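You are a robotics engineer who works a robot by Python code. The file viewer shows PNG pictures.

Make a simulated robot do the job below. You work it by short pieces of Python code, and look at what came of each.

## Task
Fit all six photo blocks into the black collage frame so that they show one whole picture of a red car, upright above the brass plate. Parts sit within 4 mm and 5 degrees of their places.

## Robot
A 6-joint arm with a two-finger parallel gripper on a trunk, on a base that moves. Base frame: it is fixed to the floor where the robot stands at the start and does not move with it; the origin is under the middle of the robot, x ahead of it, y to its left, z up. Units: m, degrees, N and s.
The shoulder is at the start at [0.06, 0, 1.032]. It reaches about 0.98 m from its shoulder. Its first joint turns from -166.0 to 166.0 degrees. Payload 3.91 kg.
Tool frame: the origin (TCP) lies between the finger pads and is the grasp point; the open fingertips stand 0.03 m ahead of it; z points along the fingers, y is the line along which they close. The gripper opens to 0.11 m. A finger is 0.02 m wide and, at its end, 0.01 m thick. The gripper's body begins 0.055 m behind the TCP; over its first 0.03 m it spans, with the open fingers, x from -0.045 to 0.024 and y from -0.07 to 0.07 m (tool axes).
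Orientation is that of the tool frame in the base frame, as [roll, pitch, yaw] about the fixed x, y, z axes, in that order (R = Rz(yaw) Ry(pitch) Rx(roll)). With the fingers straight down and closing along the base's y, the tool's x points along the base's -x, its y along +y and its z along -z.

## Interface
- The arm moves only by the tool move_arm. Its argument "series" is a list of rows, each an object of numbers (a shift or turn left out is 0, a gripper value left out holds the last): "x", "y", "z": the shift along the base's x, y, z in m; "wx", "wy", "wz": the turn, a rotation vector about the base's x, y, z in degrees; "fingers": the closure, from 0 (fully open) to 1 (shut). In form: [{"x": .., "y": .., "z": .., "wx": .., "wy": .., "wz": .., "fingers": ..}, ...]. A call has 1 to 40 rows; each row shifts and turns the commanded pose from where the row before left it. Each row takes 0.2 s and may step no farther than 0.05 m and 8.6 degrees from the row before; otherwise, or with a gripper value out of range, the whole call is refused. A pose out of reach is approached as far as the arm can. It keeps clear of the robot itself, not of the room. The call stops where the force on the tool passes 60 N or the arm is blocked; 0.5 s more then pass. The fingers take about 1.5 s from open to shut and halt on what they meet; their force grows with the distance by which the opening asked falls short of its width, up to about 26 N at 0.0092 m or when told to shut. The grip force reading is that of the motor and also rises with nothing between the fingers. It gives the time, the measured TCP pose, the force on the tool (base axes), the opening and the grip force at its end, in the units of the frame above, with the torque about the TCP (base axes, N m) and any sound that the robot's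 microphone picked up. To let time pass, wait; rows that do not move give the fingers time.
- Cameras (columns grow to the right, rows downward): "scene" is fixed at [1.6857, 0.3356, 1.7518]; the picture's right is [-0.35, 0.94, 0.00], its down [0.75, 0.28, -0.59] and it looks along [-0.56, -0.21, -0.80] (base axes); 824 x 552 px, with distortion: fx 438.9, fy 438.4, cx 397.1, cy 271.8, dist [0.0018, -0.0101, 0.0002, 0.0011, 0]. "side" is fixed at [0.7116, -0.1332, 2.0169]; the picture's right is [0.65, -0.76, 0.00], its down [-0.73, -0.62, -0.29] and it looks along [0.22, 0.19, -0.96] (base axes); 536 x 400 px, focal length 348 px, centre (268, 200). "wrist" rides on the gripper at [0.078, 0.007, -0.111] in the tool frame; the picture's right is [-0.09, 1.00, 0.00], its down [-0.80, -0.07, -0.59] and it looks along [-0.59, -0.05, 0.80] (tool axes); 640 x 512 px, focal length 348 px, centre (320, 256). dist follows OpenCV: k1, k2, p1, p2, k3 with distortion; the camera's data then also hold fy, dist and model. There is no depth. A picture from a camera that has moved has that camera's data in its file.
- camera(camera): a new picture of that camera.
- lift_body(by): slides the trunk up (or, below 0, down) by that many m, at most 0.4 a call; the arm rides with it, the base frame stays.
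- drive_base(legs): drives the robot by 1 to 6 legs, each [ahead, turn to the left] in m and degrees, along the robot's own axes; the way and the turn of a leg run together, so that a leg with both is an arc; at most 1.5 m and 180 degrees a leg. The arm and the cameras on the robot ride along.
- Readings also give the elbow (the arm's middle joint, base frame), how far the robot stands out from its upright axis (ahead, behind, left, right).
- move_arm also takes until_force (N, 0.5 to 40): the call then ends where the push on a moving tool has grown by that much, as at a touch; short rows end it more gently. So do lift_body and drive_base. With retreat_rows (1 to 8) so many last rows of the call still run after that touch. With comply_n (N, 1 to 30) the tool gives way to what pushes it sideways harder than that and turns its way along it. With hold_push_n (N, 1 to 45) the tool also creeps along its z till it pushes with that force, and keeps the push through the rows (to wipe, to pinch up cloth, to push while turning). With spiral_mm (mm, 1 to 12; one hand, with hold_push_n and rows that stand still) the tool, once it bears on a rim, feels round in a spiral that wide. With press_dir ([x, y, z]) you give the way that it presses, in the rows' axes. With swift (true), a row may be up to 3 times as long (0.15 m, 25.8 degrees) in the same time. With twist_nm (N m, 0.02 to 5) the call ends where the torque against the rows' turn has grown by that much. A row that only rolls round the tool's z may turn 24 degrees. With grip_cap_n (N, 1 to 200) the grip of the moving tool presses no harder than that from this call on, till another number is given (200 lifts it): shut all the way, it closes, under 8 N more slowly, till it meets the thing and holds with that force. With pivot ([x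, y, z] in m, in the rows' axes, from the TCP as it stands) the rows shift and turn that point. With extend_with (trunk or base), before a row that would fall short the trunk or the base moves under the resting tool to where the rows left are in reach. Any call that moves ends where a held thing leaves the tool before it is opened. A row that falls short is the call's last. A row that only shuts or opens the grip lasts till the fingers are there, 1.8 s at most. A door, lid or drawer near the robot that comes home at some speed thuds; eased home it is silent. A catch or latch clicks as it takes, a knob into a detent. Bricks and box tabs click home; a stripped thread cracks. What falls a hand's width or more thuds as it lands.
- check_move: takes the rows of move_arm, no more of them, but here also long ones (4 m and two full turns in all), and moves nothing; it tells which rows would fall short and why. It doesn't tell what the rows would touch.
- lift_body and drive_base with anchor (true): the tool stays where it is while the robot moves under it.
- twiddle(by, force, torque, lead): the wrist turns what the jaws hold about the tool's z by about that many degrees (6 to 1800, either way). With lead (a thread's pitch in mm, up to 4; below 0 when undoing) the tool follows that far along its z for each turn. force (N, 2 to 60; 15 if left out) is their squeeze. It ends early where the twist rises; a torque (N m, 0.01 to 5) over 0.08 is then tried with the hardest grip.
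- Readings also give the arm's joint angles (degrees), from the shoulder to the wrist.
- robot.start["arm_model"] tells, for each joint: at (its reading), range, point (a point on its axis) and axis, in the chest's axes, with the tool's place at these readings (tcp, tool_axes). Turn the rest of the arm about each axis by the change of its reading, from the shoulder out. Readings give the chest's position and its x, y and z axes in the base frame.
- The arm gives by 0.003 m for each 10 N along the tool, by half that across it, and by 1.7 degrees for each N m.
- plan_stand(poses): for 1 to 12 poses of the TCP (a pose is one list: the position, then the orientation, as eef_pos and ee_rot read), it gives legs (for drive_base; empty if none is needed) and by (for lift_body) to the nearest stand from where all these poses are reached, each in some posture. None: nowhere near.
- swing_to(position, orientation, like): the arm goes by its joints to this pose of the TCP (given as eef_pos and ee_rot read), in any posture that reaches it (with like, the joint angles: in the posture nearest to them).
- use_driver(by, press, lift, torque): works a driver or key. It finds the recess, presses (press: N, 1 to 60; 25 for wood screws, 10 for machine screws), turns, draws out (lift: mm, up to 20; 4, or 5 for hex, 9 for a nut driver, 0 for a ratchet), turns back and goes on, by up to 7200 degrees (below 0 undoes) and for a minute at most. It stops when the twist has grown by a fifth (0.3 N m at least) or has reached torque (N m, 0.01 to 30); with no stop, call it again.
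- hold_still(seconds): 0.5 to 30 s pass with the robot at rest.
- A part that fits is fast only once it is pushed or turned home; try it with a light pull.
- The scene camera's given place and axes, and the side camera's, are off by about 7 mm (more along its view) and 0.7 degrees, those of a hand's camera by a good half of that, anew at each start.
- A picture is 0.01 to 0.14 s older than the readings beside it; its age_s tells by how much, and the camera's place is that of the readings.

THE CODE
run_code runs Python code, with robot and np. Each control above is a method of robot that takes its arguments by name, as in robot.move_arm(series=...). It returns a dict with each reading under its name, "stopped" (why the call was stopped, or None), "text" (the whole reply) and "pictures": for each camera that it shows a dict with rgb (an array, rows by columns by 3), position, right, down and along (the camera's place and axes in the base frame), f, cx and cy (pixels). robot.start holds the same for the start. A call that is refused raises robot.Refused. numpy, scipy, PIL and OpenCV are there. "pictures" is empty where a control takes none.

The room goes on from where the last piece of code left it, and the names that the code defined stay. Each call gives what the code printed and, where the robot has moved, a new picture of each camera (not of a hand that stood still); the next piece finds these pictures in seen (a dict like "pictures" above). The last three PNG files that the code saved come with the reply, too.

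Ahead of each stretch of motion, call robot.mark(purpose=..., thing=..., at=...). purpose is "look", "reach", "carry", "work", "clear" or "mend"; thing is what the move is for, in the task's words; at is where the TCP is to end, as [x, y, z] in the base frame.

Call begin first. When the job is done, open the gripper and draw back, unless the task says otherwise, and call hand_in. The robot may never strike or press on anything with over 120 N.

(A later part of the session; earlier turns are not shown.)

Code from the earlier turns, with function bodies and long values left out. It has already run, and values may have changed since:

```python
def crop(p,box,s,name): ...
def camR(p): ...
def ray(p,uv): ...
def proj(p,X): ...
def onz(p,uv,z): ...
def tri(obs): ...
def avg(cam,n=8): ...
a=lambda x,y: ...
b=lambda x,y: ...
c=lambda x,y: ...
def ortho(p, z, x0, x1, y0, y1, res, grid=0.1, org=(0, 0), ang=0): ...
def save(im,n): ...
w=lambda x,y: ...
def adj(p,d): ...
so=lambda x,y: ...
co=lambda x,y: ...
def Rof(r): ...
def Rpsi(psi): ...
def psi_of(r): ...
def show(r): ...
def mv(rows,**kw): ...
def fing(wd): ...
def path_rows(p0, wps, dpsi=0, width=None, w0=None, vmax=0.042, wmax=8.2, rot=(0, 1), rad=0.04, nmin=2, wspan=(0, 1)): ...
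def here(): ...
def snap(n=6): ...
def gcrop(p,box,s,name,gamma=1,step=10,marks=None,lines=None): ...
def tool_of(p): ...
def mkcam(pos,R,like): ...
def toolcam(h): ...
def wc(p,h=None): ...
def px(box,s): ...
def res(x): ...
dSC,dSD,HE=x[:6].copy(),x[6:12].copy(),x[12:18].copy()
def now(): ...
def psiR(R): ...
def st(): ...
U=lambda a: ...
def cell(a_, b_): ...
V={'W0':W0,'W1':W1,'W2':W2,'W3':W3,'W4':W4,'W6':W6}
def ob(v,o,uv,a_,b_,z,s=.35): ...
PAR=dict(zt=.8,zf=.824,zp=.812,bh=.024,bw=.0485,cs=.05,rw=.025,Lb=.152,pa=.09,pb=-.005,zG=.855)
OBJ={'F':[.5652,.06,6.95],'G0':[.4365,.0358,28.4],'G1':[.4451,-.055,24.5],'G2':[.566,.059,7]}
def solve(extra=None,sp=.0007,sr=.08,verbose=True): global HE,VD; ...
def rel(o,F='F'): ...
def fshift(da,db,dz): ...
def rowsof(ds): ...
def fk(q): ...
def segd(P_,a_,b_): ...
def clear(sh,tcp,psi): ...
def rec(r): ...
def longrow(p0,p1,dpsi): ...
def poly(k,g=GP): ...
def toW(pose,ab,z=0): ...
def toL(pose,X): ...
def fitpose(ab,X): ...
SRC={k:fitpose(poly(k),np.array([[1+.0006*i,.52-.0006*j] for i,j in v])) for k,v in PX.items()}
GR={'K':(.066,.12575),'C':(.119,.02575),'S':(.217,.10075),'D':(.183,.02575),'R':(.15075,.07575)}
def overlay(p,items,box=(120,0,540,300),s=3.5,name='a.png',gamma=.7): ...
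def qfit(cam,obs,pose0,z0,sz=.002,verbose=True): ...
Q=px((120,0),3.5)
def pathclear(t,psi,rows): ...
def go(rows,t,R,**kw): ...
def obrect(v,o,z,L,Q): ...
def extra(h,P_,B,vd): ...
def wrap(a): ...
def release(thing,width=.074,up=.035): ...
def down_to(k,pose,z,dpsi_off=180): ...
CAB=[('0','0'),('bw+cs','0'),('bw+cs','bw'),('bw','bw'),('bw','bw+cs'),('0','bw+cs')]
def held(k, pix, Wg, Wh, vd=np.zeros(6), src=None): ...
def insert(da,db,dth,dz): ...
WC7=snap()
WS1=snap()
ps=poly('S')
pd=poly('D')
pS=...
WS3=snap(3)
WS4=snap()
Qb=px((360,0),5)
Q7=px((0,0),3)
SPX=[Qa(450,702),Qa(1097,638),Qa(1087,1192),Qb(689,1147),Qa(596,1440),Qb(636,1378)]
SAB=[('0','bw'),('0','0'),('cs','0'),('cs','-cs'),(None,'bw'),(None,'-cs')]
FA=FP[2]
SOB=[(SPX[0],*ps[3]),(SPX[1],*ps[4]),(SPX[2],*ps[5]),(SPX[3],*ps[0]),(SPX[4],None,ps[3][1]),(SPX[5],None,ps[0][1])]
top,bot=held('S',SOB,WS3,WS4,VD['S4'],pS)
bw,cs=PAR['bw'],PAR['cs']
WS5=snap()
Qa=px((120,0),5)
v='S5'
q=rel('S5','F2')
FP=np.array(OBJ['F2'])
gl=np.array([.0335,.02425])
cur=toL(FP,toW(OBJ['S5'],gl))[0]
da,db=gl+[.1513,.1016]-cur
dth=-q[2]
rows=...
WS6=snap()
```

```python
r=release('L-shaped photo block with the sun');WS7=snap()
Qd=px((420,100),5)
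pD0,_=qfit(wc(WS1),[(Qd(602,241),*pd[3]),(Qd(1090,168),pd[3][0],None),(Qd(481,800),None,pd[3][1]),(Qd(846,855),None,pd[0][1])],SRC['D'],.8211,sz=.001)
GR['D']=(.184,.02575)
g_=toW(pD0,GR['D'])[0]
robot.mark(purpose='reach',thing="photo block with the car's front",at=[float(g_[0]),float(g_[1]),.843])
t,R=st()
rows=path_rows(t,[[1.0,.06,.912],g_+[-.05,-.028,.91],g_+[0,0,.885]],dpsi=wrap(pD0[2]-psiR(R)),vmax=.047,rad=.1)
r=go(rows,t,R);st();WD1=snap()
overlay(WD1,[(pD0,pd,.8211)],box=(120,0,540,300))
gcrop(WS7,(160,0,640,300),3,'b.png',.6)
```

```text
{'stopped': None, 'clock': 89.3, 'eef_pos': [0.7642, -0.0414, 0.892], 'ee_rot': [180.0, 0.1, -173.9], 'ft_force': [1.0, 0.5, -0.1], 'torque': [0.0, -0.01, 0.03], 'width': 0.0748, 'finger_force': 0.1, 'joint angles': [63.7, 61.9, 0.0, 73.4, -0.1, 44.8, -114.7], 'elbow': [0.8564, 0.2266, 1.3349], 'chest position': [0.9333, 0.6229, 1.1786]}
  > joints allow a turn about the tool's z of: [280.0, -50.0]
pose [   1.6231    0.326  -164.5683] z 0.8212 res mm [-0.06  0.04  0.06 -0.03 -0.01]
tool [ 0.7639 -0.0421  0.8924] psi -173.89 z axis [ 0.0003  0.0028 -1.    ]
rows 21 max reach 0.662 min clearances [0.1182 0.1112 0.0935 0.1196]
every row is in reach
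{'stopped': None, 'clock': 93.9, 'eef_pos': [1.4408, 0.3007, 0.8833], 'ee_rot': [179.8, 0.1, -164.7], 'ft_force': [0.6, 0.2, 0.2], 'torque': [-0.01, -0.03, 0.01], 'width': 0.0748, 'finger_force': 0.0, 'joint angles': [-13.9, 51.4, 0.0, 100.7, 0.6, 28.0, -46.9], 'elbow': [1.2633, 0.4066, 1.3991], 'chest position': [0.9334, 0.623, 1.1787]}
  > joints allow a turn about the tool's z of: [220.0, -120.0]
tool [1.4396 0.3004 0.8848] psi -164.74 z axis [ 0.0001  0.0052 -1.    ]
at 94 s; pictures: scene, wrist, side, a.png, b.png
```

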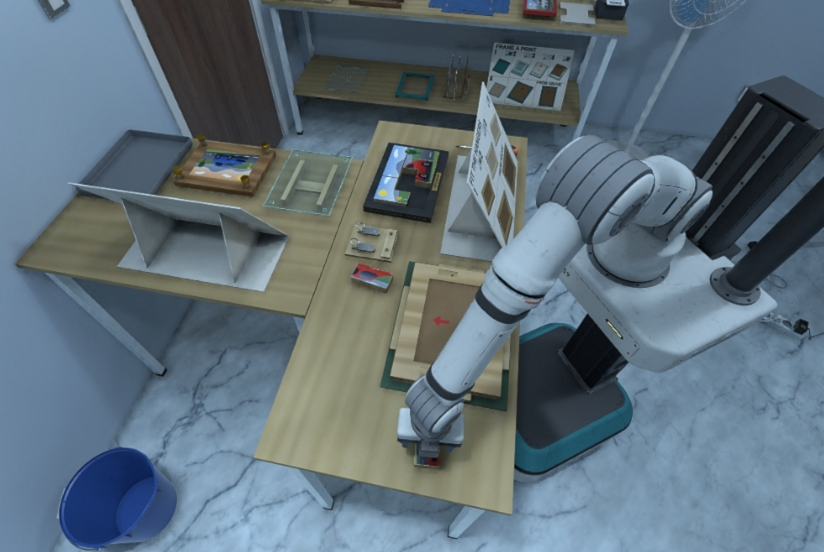

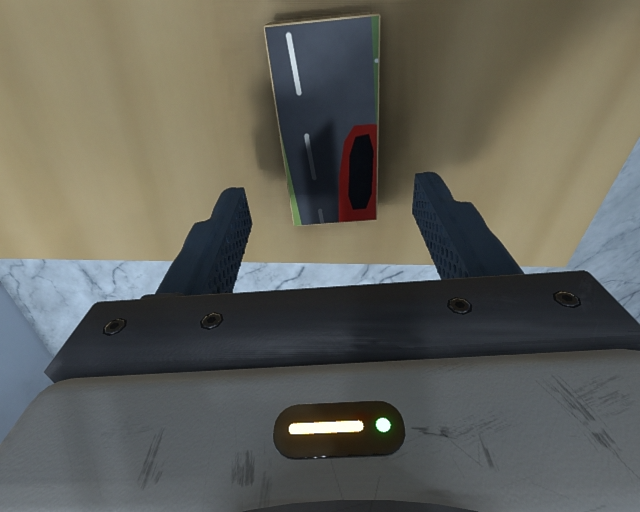

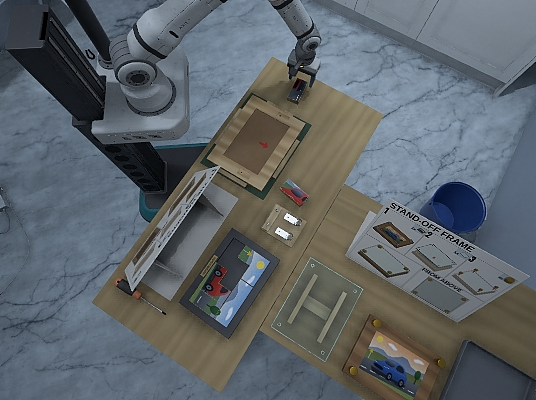

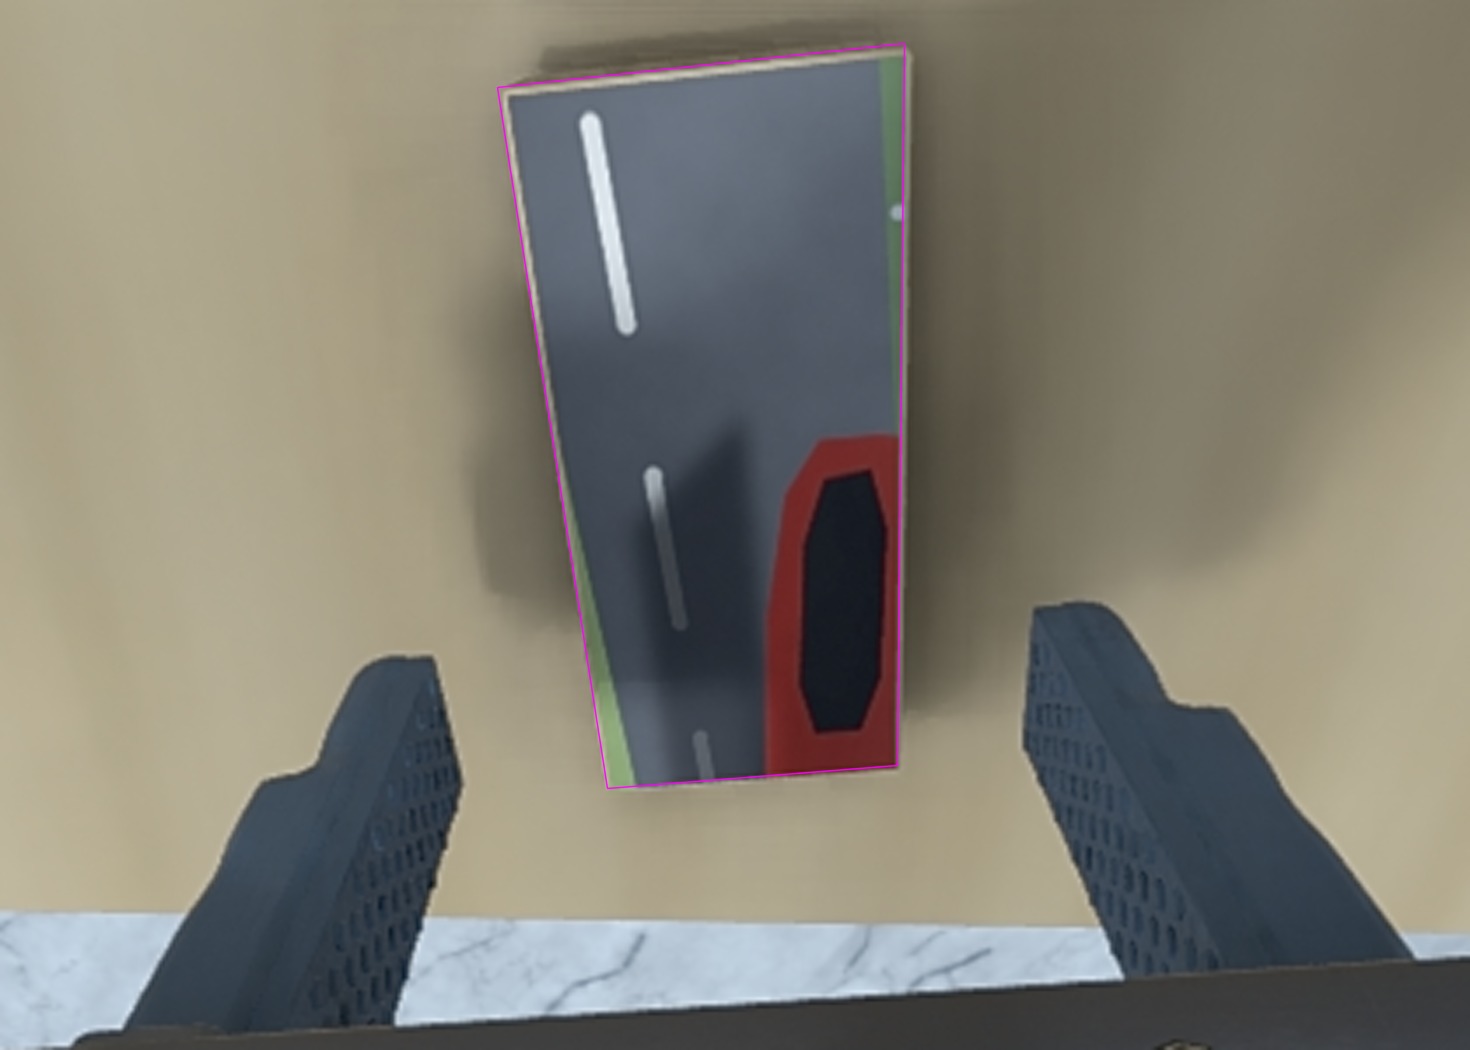

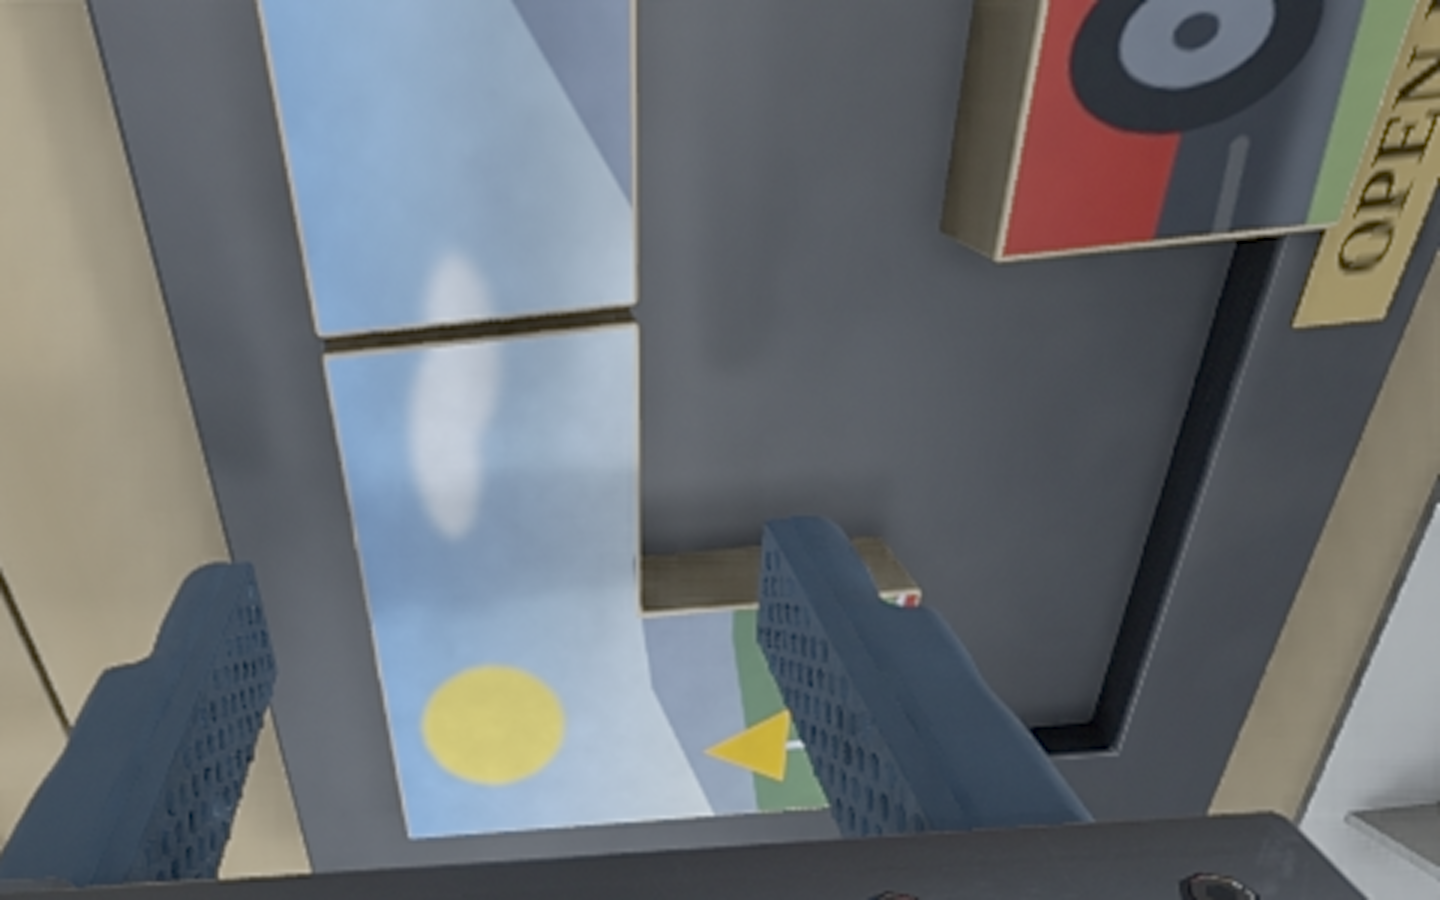

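```python
GR['D']=(.1855,.02575)
pD,zD=qfit(wc(WD1),[(Q(*uv),*ab) for uv,ab in zip([(608,790),(501,91),(912,47),(902,768)],pd)],pD0,.8215)
r=down_to('D',pD,zD+.0228,dpsi_off=0);WD2=snap()
overlay(WD2,[(pD,pd,zD)])
```

```text
pose [   1.6233    0.3259 -164.7427] z 0.8216 res mm [ 0.15 -0.3  -0.19 -0.22 -0.06  0.23  0.1   0.28]
tool [1.4396 0.3004 0.8848] psi -164.74 z axis [ 0.0001  0.0052 -1.    ]
correction [-0.002   0.0016]
{'stopped': None, 'clock': 96.2, 'eef_pos': [1.4387, 0.301, 0.8446], 'ee_rot': [179.8, 0.2, -164.7], 'ft_force': [0.0, 0.1, 0.1], 'torque': [0.0, 0.0, 0.03], 'width': 0.0748, 'finger_force': 0.0, 'joint angles': [-13.9, 55.9, 0.0, 99.6, 0.7, 24.5, -47.1], 'elbow': [1.279, 0.3996, 1.3729], 'chest position': [0.9335, 0.6231, 1.1787]}
  > joints allow a turn about the tool's z of: [220.0, -120.0]
tool [1.4362 0.3011 0.8449] psi -164.67 z axis [ 0.0015  0.0044 -1.    ]
at 96 s; pictures: scene, wrist, side, a.png
```

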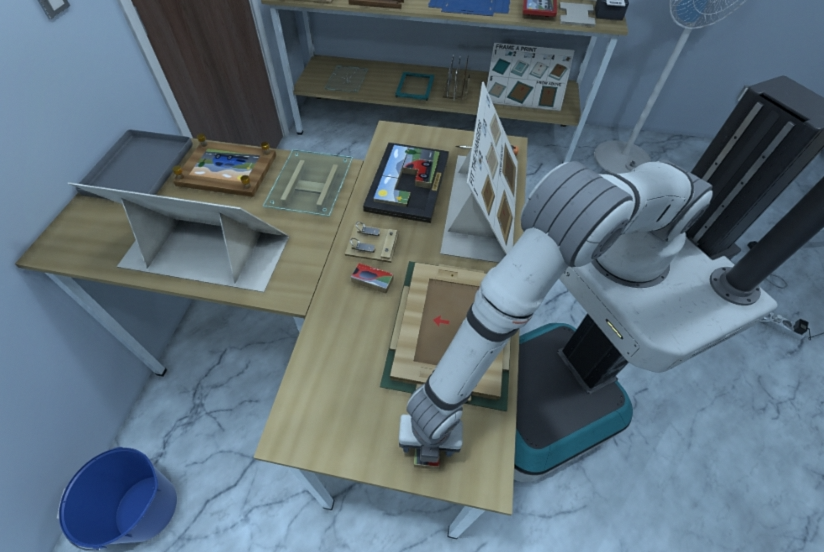

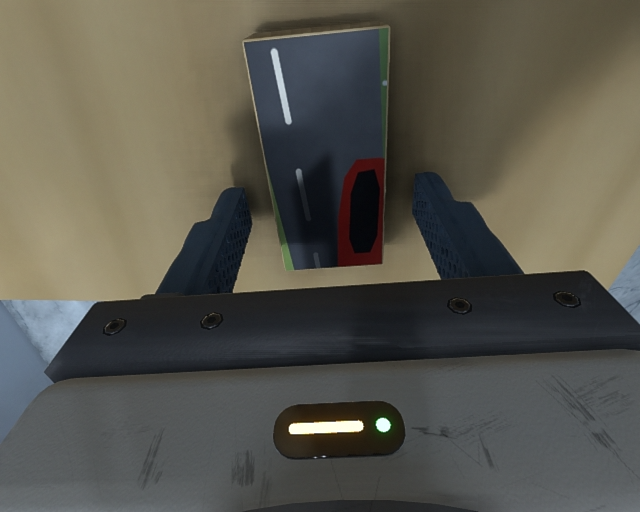

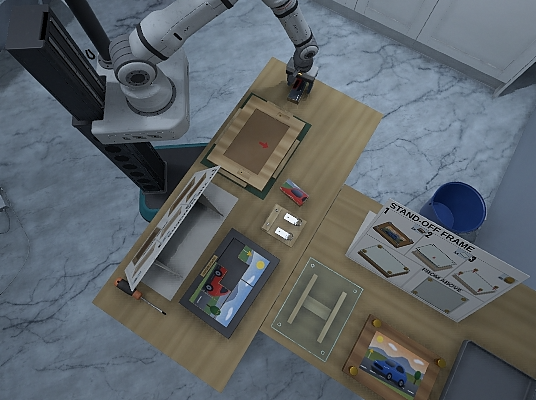

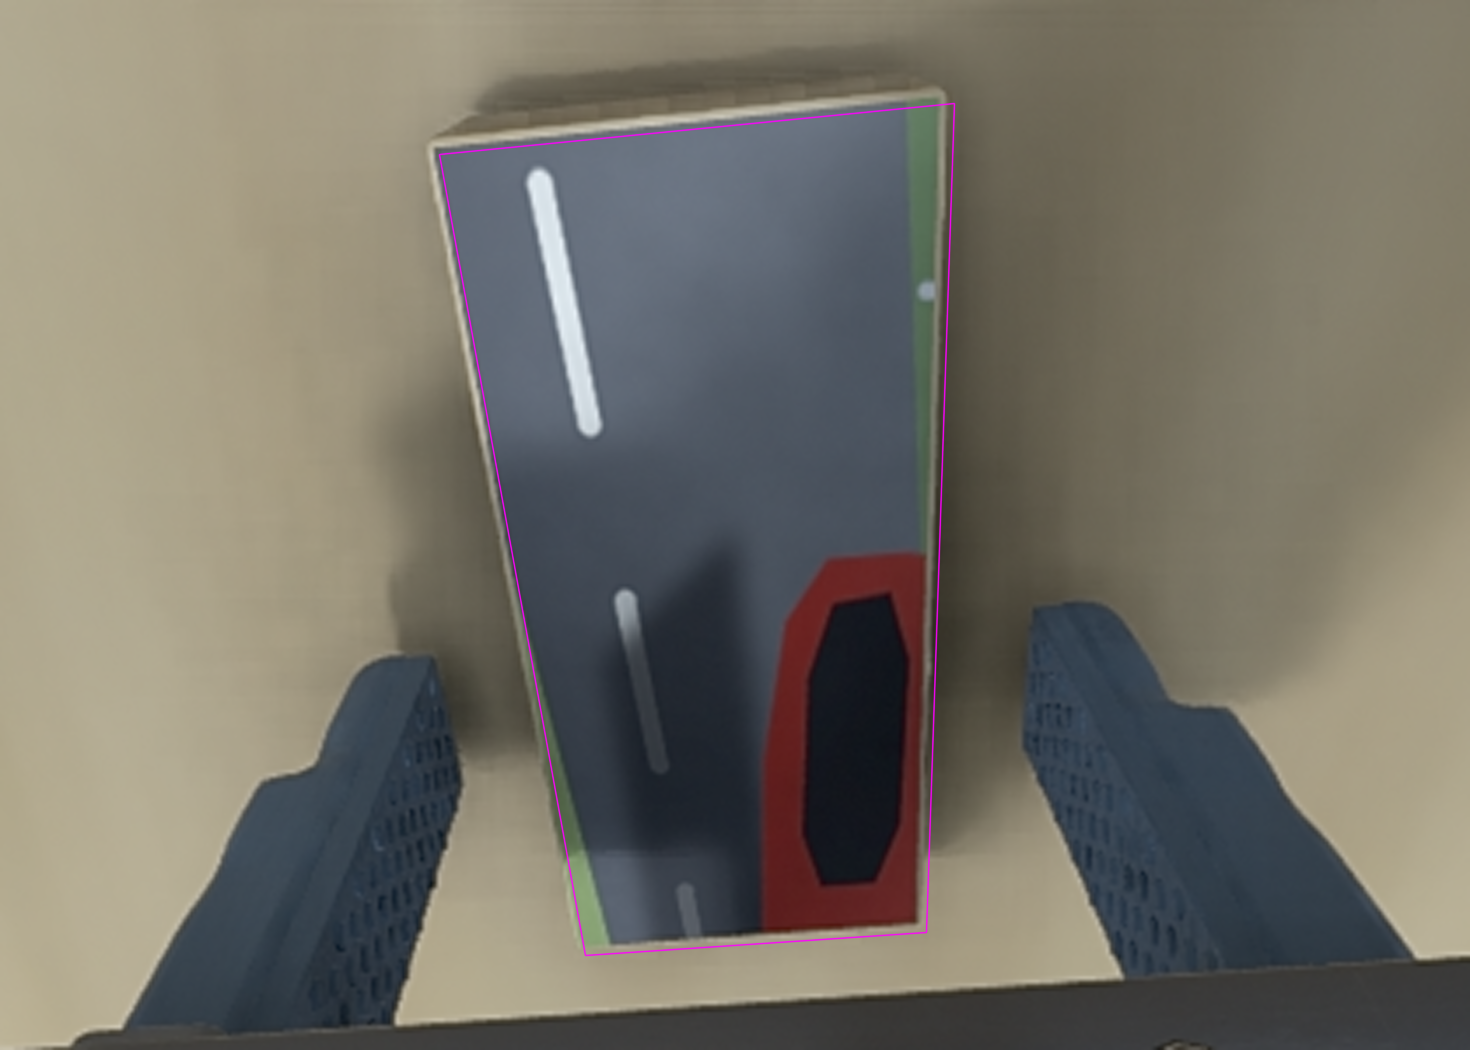

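```python
r=mv([{'fingers':.68}]);t,R=st();WD3=snap(3)
assert .045<r['width']<.051
FP=np.array(OBJ['F2']);FA=FP[2]
c_=toW(FP,np.array(GR['D'])+[-.001,0])[0]
robot.mark(purpose='carry',thing="photo block with the car's front",at=[float(c_[0]),float(c_[1]),.859])
rows=path_rows(t,[[t[0],t[1],.912],[1.0,.07,.915],c_+[0,0,.912],c_+[0,0,.888]],dpsi=FA+.2-(psiR(R)%360),vmax=.042,rad=.03,rot=(.1,.86))
r=go(rows,t,R);st();WD4=snap()
gcrop(WD4,(150,0,430,300),5,'a.png',.6);gcrop(WD4,(360,0,640,300),5,'b.png',.6)
save(np.clip(np.abs(WD4['rgbf']-WD3['rgbf'])*3,0,255).astype(np.uint8),'c.png')
```

```text
{'stopped': None, 'clock': 97.2, 'eef_pos': [1.4378, 0.3033, 0.843], 'ee_rot': [179.7, 0.2, -164.7], 'ft_force': [0.1, -0.4, -0.4], 'torque': [-0.01, -0.02, 0.01], 'width': 0.0484, 'finger_force': 26.2, 'joint angles': [-13.9, 56.0, 0.0, 99.5, 0.7, 24.5, -47.1], 'elbow': [1.2765, 0.397, 1.3694], 'chest position': [0.9335, 0.623, 1.1787]}
  > mean force: [-0.12, -0.2, -0.29]
  > joints allow a turn about the tool's z of: [220.0, -120.0]
tool [1.4379 0.3015 0.8448] psi -164.81 z axis [ 0.0024  0.0054 -1.    ]
rows 35 max reach 0.576 min clearances [0.0721 0.0723 0.0587 0.0958]
every row is in reach
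{'stopped': None, 'clock': 104.5, 'eef_pos': [0.7533, 0.0569, 0.8882], 'ee_rot': [179.9, 0.4, 7.0], 'ft_force': [0.9, -0.1, -0.4], 'torque': [0.03, 0.05, 0.0], 'width': 0.0484, 'finger_force': 26.2, 'joint angles': [67.8, 53.0, 0.0, 95.5, -0.4, 31.3, 60.4], 'elbow': [0.8408, 0.2656, 1.387], 'chest position': [0.9334, 0.6231, 1.1787]}
  > joints allow a turn about the tool's z of: [110.0, -230.0]
tool [0.7542 0.056  0.8889] psi 7.03 z axis [-0.0032 -0.0025 -1.    ]
at 105 s; pictures: scene, wrist, side, a.png, b.png, c.png
```

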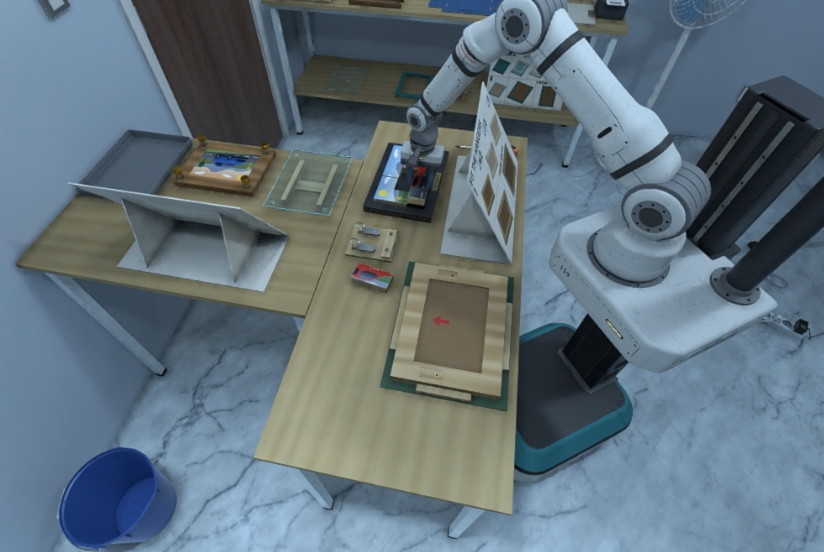

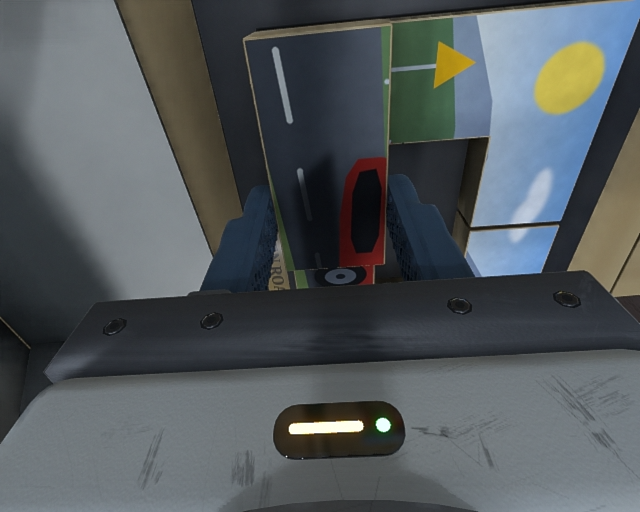

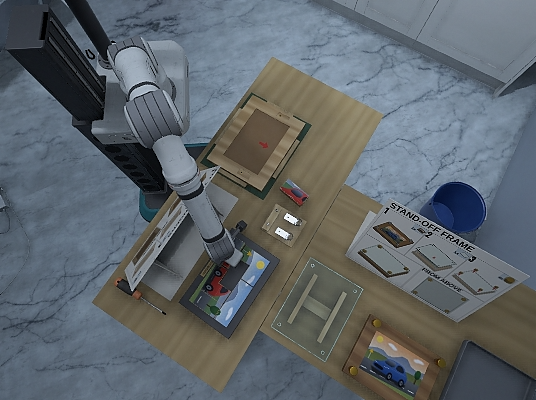

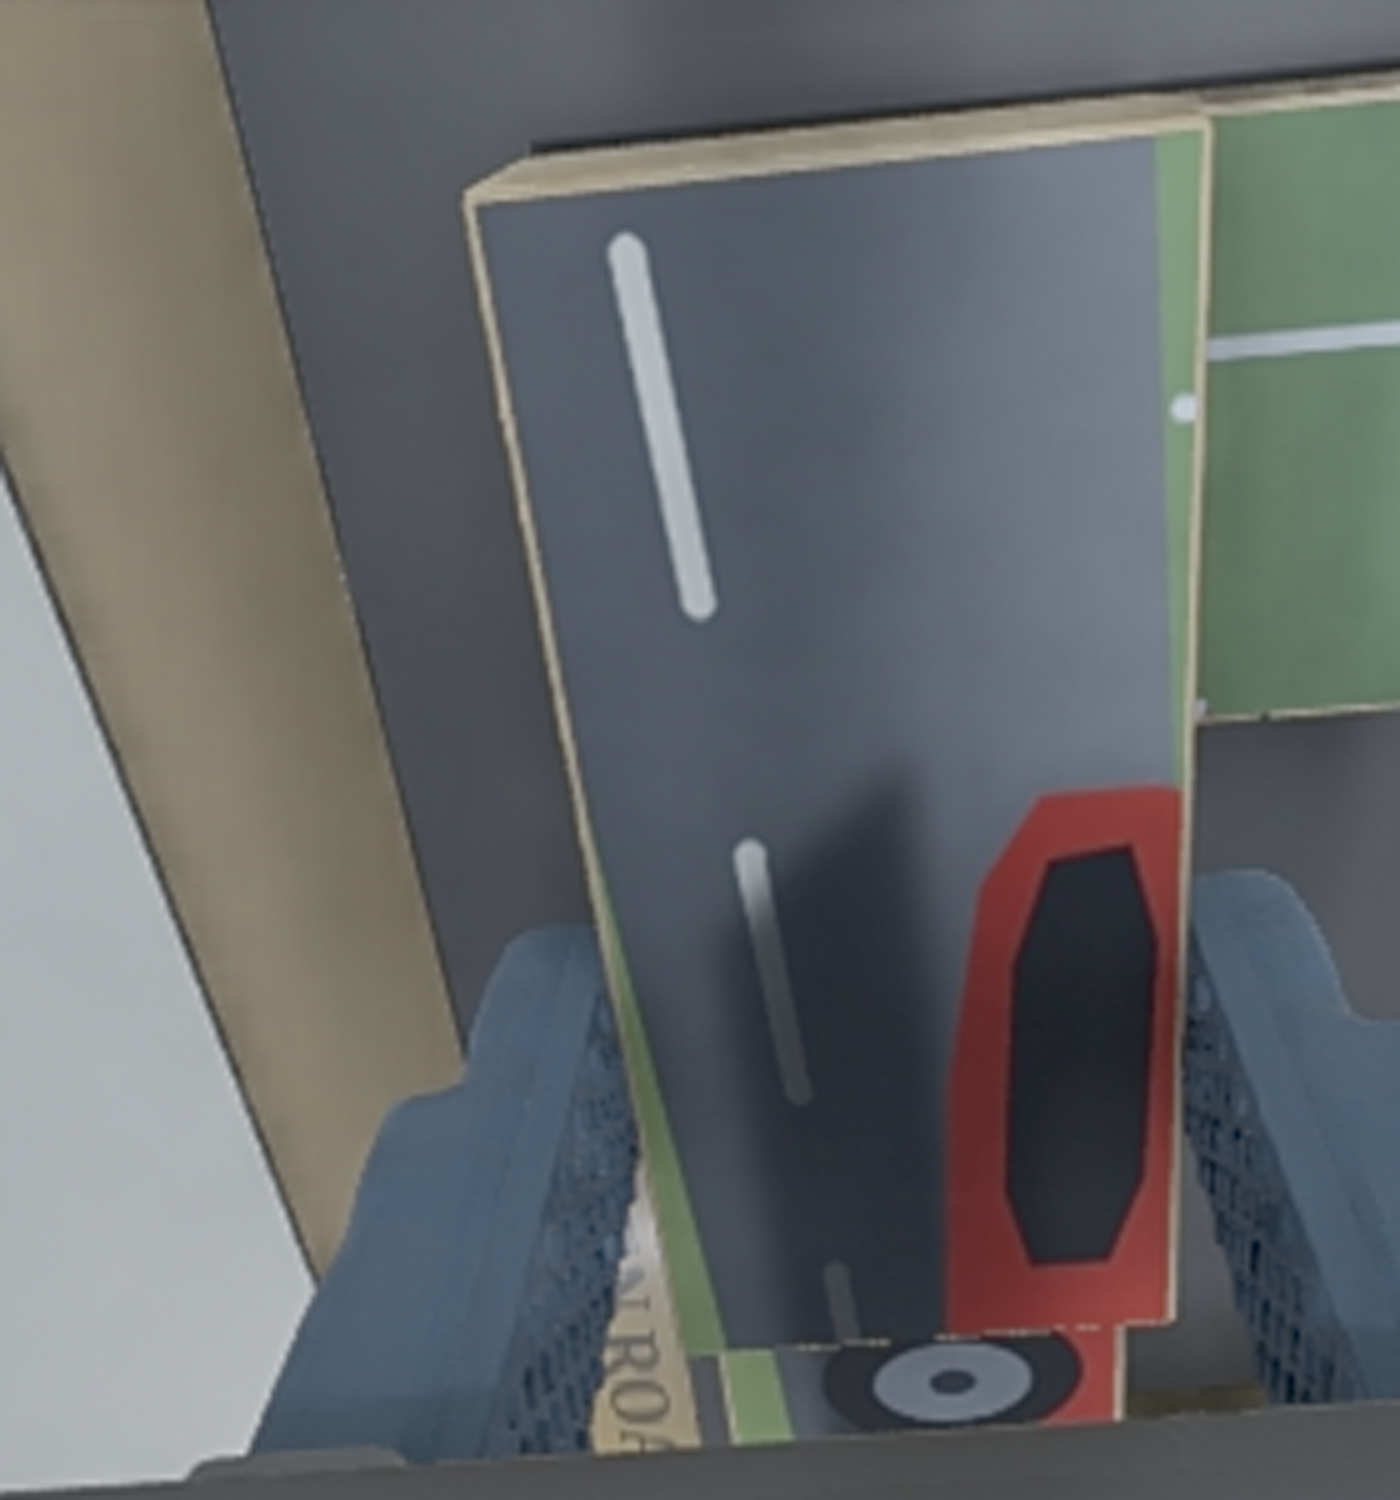

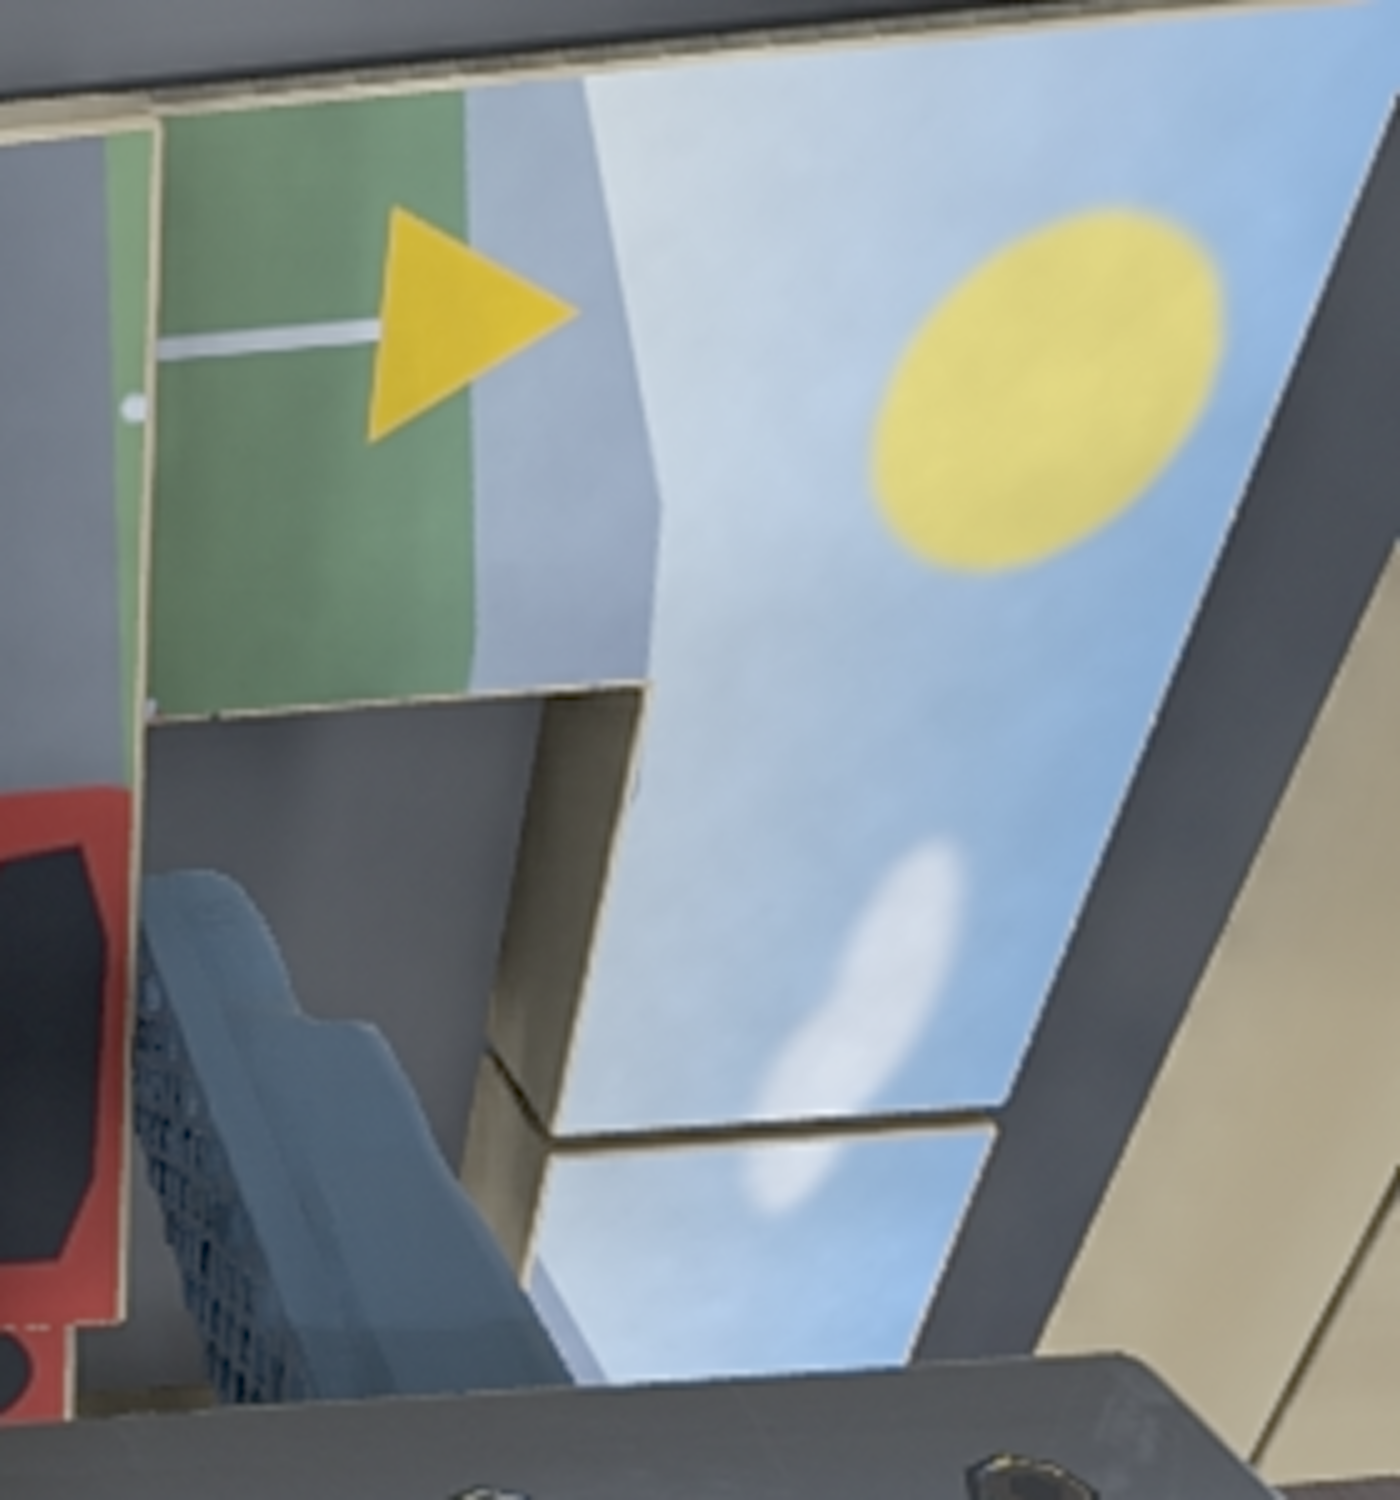

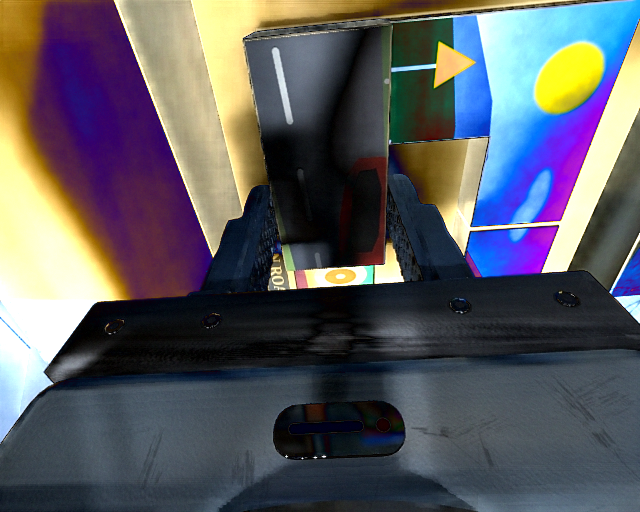

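```python
Qa=px((150,0),5);Q7=px((160,0),3)
PAR['ha']=.0727;PAR['hb']=.0282
ob('C7','CP',px((0,0),3)(977,579),'ha','hb','zp+bh');ob('S4','CP',Qb(1044,53),'ha','hb','zp+bh');ob('C5','C5',px((240,0),5)(419,1143),'ha','hb','zC5');ob('S5','CP',Qb(1270,72),'ha','hb','zp+bh')
v='S7';V[v]=WS7;OBJ['SP']=list(OBJ['S5'])
for uv,ab in zip([(322,354),(640,321),(642,610),(922,591),(410,840),(820,808)],[('0','bw'),('0','0'),('cs','0'),('cs','-cs'),('cs+bw','bw'),('cs+bw',None)]): ob(v,'SP',Q7(*uv),*ab,'zp+bh',.6)
ob(v,'KP',Q7(318,339),'bw+2*cs','bw','zp+bh',.6);ob(v,'KP',Q7(638,306),'bw+2*cs','0','zp+bh',.6);ob(v,'CP',Q7(996,263),'bw+cs','bw','zp+bh',.6);ob(v,'CP',Q7(1196,31),'ha','hb','zp+bh',.5)
ob(v,'F2',Q7(1292,329),'La-pa','pb','zf+.001',.5);ob(v,'F2',Q7(1385,320),'La-pa','pb2','zf+.001',.5);ob(v,'F2',Q7(1093,722),'La','0','zp',.5);ob(v,'F2',Q7(87,6),None,'Lb+rw','zf',.5);ob(v,'F2',Q7(310,866),None,'Lb+rw','zf',.5)
v='D4';V[v]=WD4;PAR['zD']=.865;OBJ['D4']=list(toW(FP,[.151,.001])[0][:2])+[FA]
ob(v,'F2',Qa(207,10),None,'-rw','zf');ob(v,'F2',Qa(462,1060),None,'-rw','zf');ob(v,'F2',Qa(531,144),'La+.001','-.0007','zf',.7);ob(v,'F2',Qa(699,1442),None,'pb','zf+.001')
ob(v,'CP',Qa(952,1382),'ha','hb','zp+bh');ob(v,'CP',Qa(726,1400),None,'0','zp+bh');ob(v,'CP',Qa(1126,1370),None,'bw','zp+bh')
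ob(v,'SP',Qb(644,688),'cs','0','zp+bh');ob(v,'SP',Qb(160,723),'cs',None,'zp+bh');ob(v,'SP',Qb(551,1136),'0','0','zp+bh');ob(v,'SP',Qb(1006,1105),'0','bw','zp+bh');ob(v,'SP',Qb(1392,117),None,'bw','zp+bh');ob(v,'SP',Qb(400,86),'cs+bw',None,'zp+bh',.6)
ob(v,'KP',Qb(547,1151),'bw+2*cs','0','zp+bh');ob(v,'KP',Qb(1000,1120),'bw+2*cs','bw','zp+bh')
DPX=[Qa(684,1358),Qa(461,193),Qa(1215,116),Qa(1176,1325)];RAB=[('0','0'),('cs+bw','0'),('cs+bw','bw'),('0','bw')]
for uv,ab in zip(DPX,RAB): ob(v,'D4',uv,*ab,'zD',.6)
solve(extra,verbose=False);print(HE,{k:round(float(v),4) for k,v in PAR.items()})
for k in('GP','KP','CP','SP','D4'): print(k,rel(k,'F2')*[1000,1000,1])
FP=np.array(OBJ['F2']);FA=FP[2]
top,bot=held('D',[(uv,*ab) for uv,ab in zip(DPX,pd)],WD3,WD4,VD['D4'],pD)
print(np.c_[toL(FP,bot)*1000,bot[:,2],top[:,2]])
bw,cs=PAR['bw'],PAR['cs']
print('S',toL(FP,toW(OBJ['SP'],[[cs,-cs],[cs+bw,-cs]]))*1000,'C',toL(FP,toW(OBJ['CP'],[[cs+bw,0],[cs+bw,bw]]))*1000,VD['D4'])
```

```text
[-0.0048 -0.0049 -0.0007  0.0008 -0.001  -0.0032] {'zt': 0.8, 'zf': 0.8238, 'zp': 0.8132, 'bh': 0.023, 'bw': 0.0488, 'cs': 0.0497, 'rw': 0.0255, 'Lb': 0.1508, 'pa': 0.0849, 'pb': -0.0056, 'zG': 0.8528, 'zG3': 0.8376, 'zK': 0.865, 'pb2': -0.0201, 'zK5': 0.8383, 'zC': 0.8636, 'La': 0.2501, 'zC5': 0.8401, 'zS': 0.8647, 'zS5': 0.8403, 'ha': 0.0726, 'hb': 0.028, 'zD': 0.8662}
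GP [0.1754 1.3031 0.1043]
KP [  0.4557 101.6857   0.0401]
CP [49.3429  0.4766  0.0188]
SP [150.8683 101.5268  -0.1404]
D4 [151.9119   1.5599   0.3711]
pose [   1.623     0.3258 -164.6933] z 0.8228 res mm [ 0.14  0.08  0.01 -0.2  -0.08  0.13 -0.07 -0.  ]
[[151.985    1.7139   0.8434   0.8664]
 [250.4829   1.0776   0.8434   0.8665]
 [250.7963  49.5765   0.8433   0.8664]
 [152.2984  50.2128   0.8433   0.8663]]
S [[200.6559  51.9825]
 [249.4932  52.1022]] C [[147.8464   0.4442]
 [147.8624  49.2816]] [ 0.0009  0.0004 -0.0005 -0.0005 -0.0005 -0.0005]
at 105 s; pictures: none, as the robot has not moved
```

```python
r=insert(-.0021,.0002,-.37,.026);WD5=snap()
gcrop(WD5,(130,0,430,300),5,'a.png',.6);gcrop(WD5,(360,0,640,300),5,'b.png',.6)
```

```text
tool [0.7542 0.056  0.8889] psi 7.03 z axis [-0.0032 -0.0025 -1.    ]
{'stopped': None, 'clock': 106.5, 'eef_pos': [0.7525, 0.0585, 0.8593], 'ee_rot': [-179.9, -0.1, 6.5], 'ft_force': [0.6, -0.5, -0.4], 'torque': [0.02, 0.04, 0.01], 'width': 0.0484, 'finger_force': 25.7, 'joint angles': [68.1, 56.3, 0.0, 94.0, 0.3, 29.7, 60.1], 'elbow': [0.8345, 0.2555, 1.3688], 'chest position': [0.9333, 0.623, 1.1786]}
  > joints allow a turn about the tool's z of: [110.0, -230.0]
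tool [0.7533 0.0566 0.8614] psi 6.46 z axis [ 0.0045  0.0001 -1.    ]
at 107 s; pictures: scene, wrist, side, a.png, b.png
```

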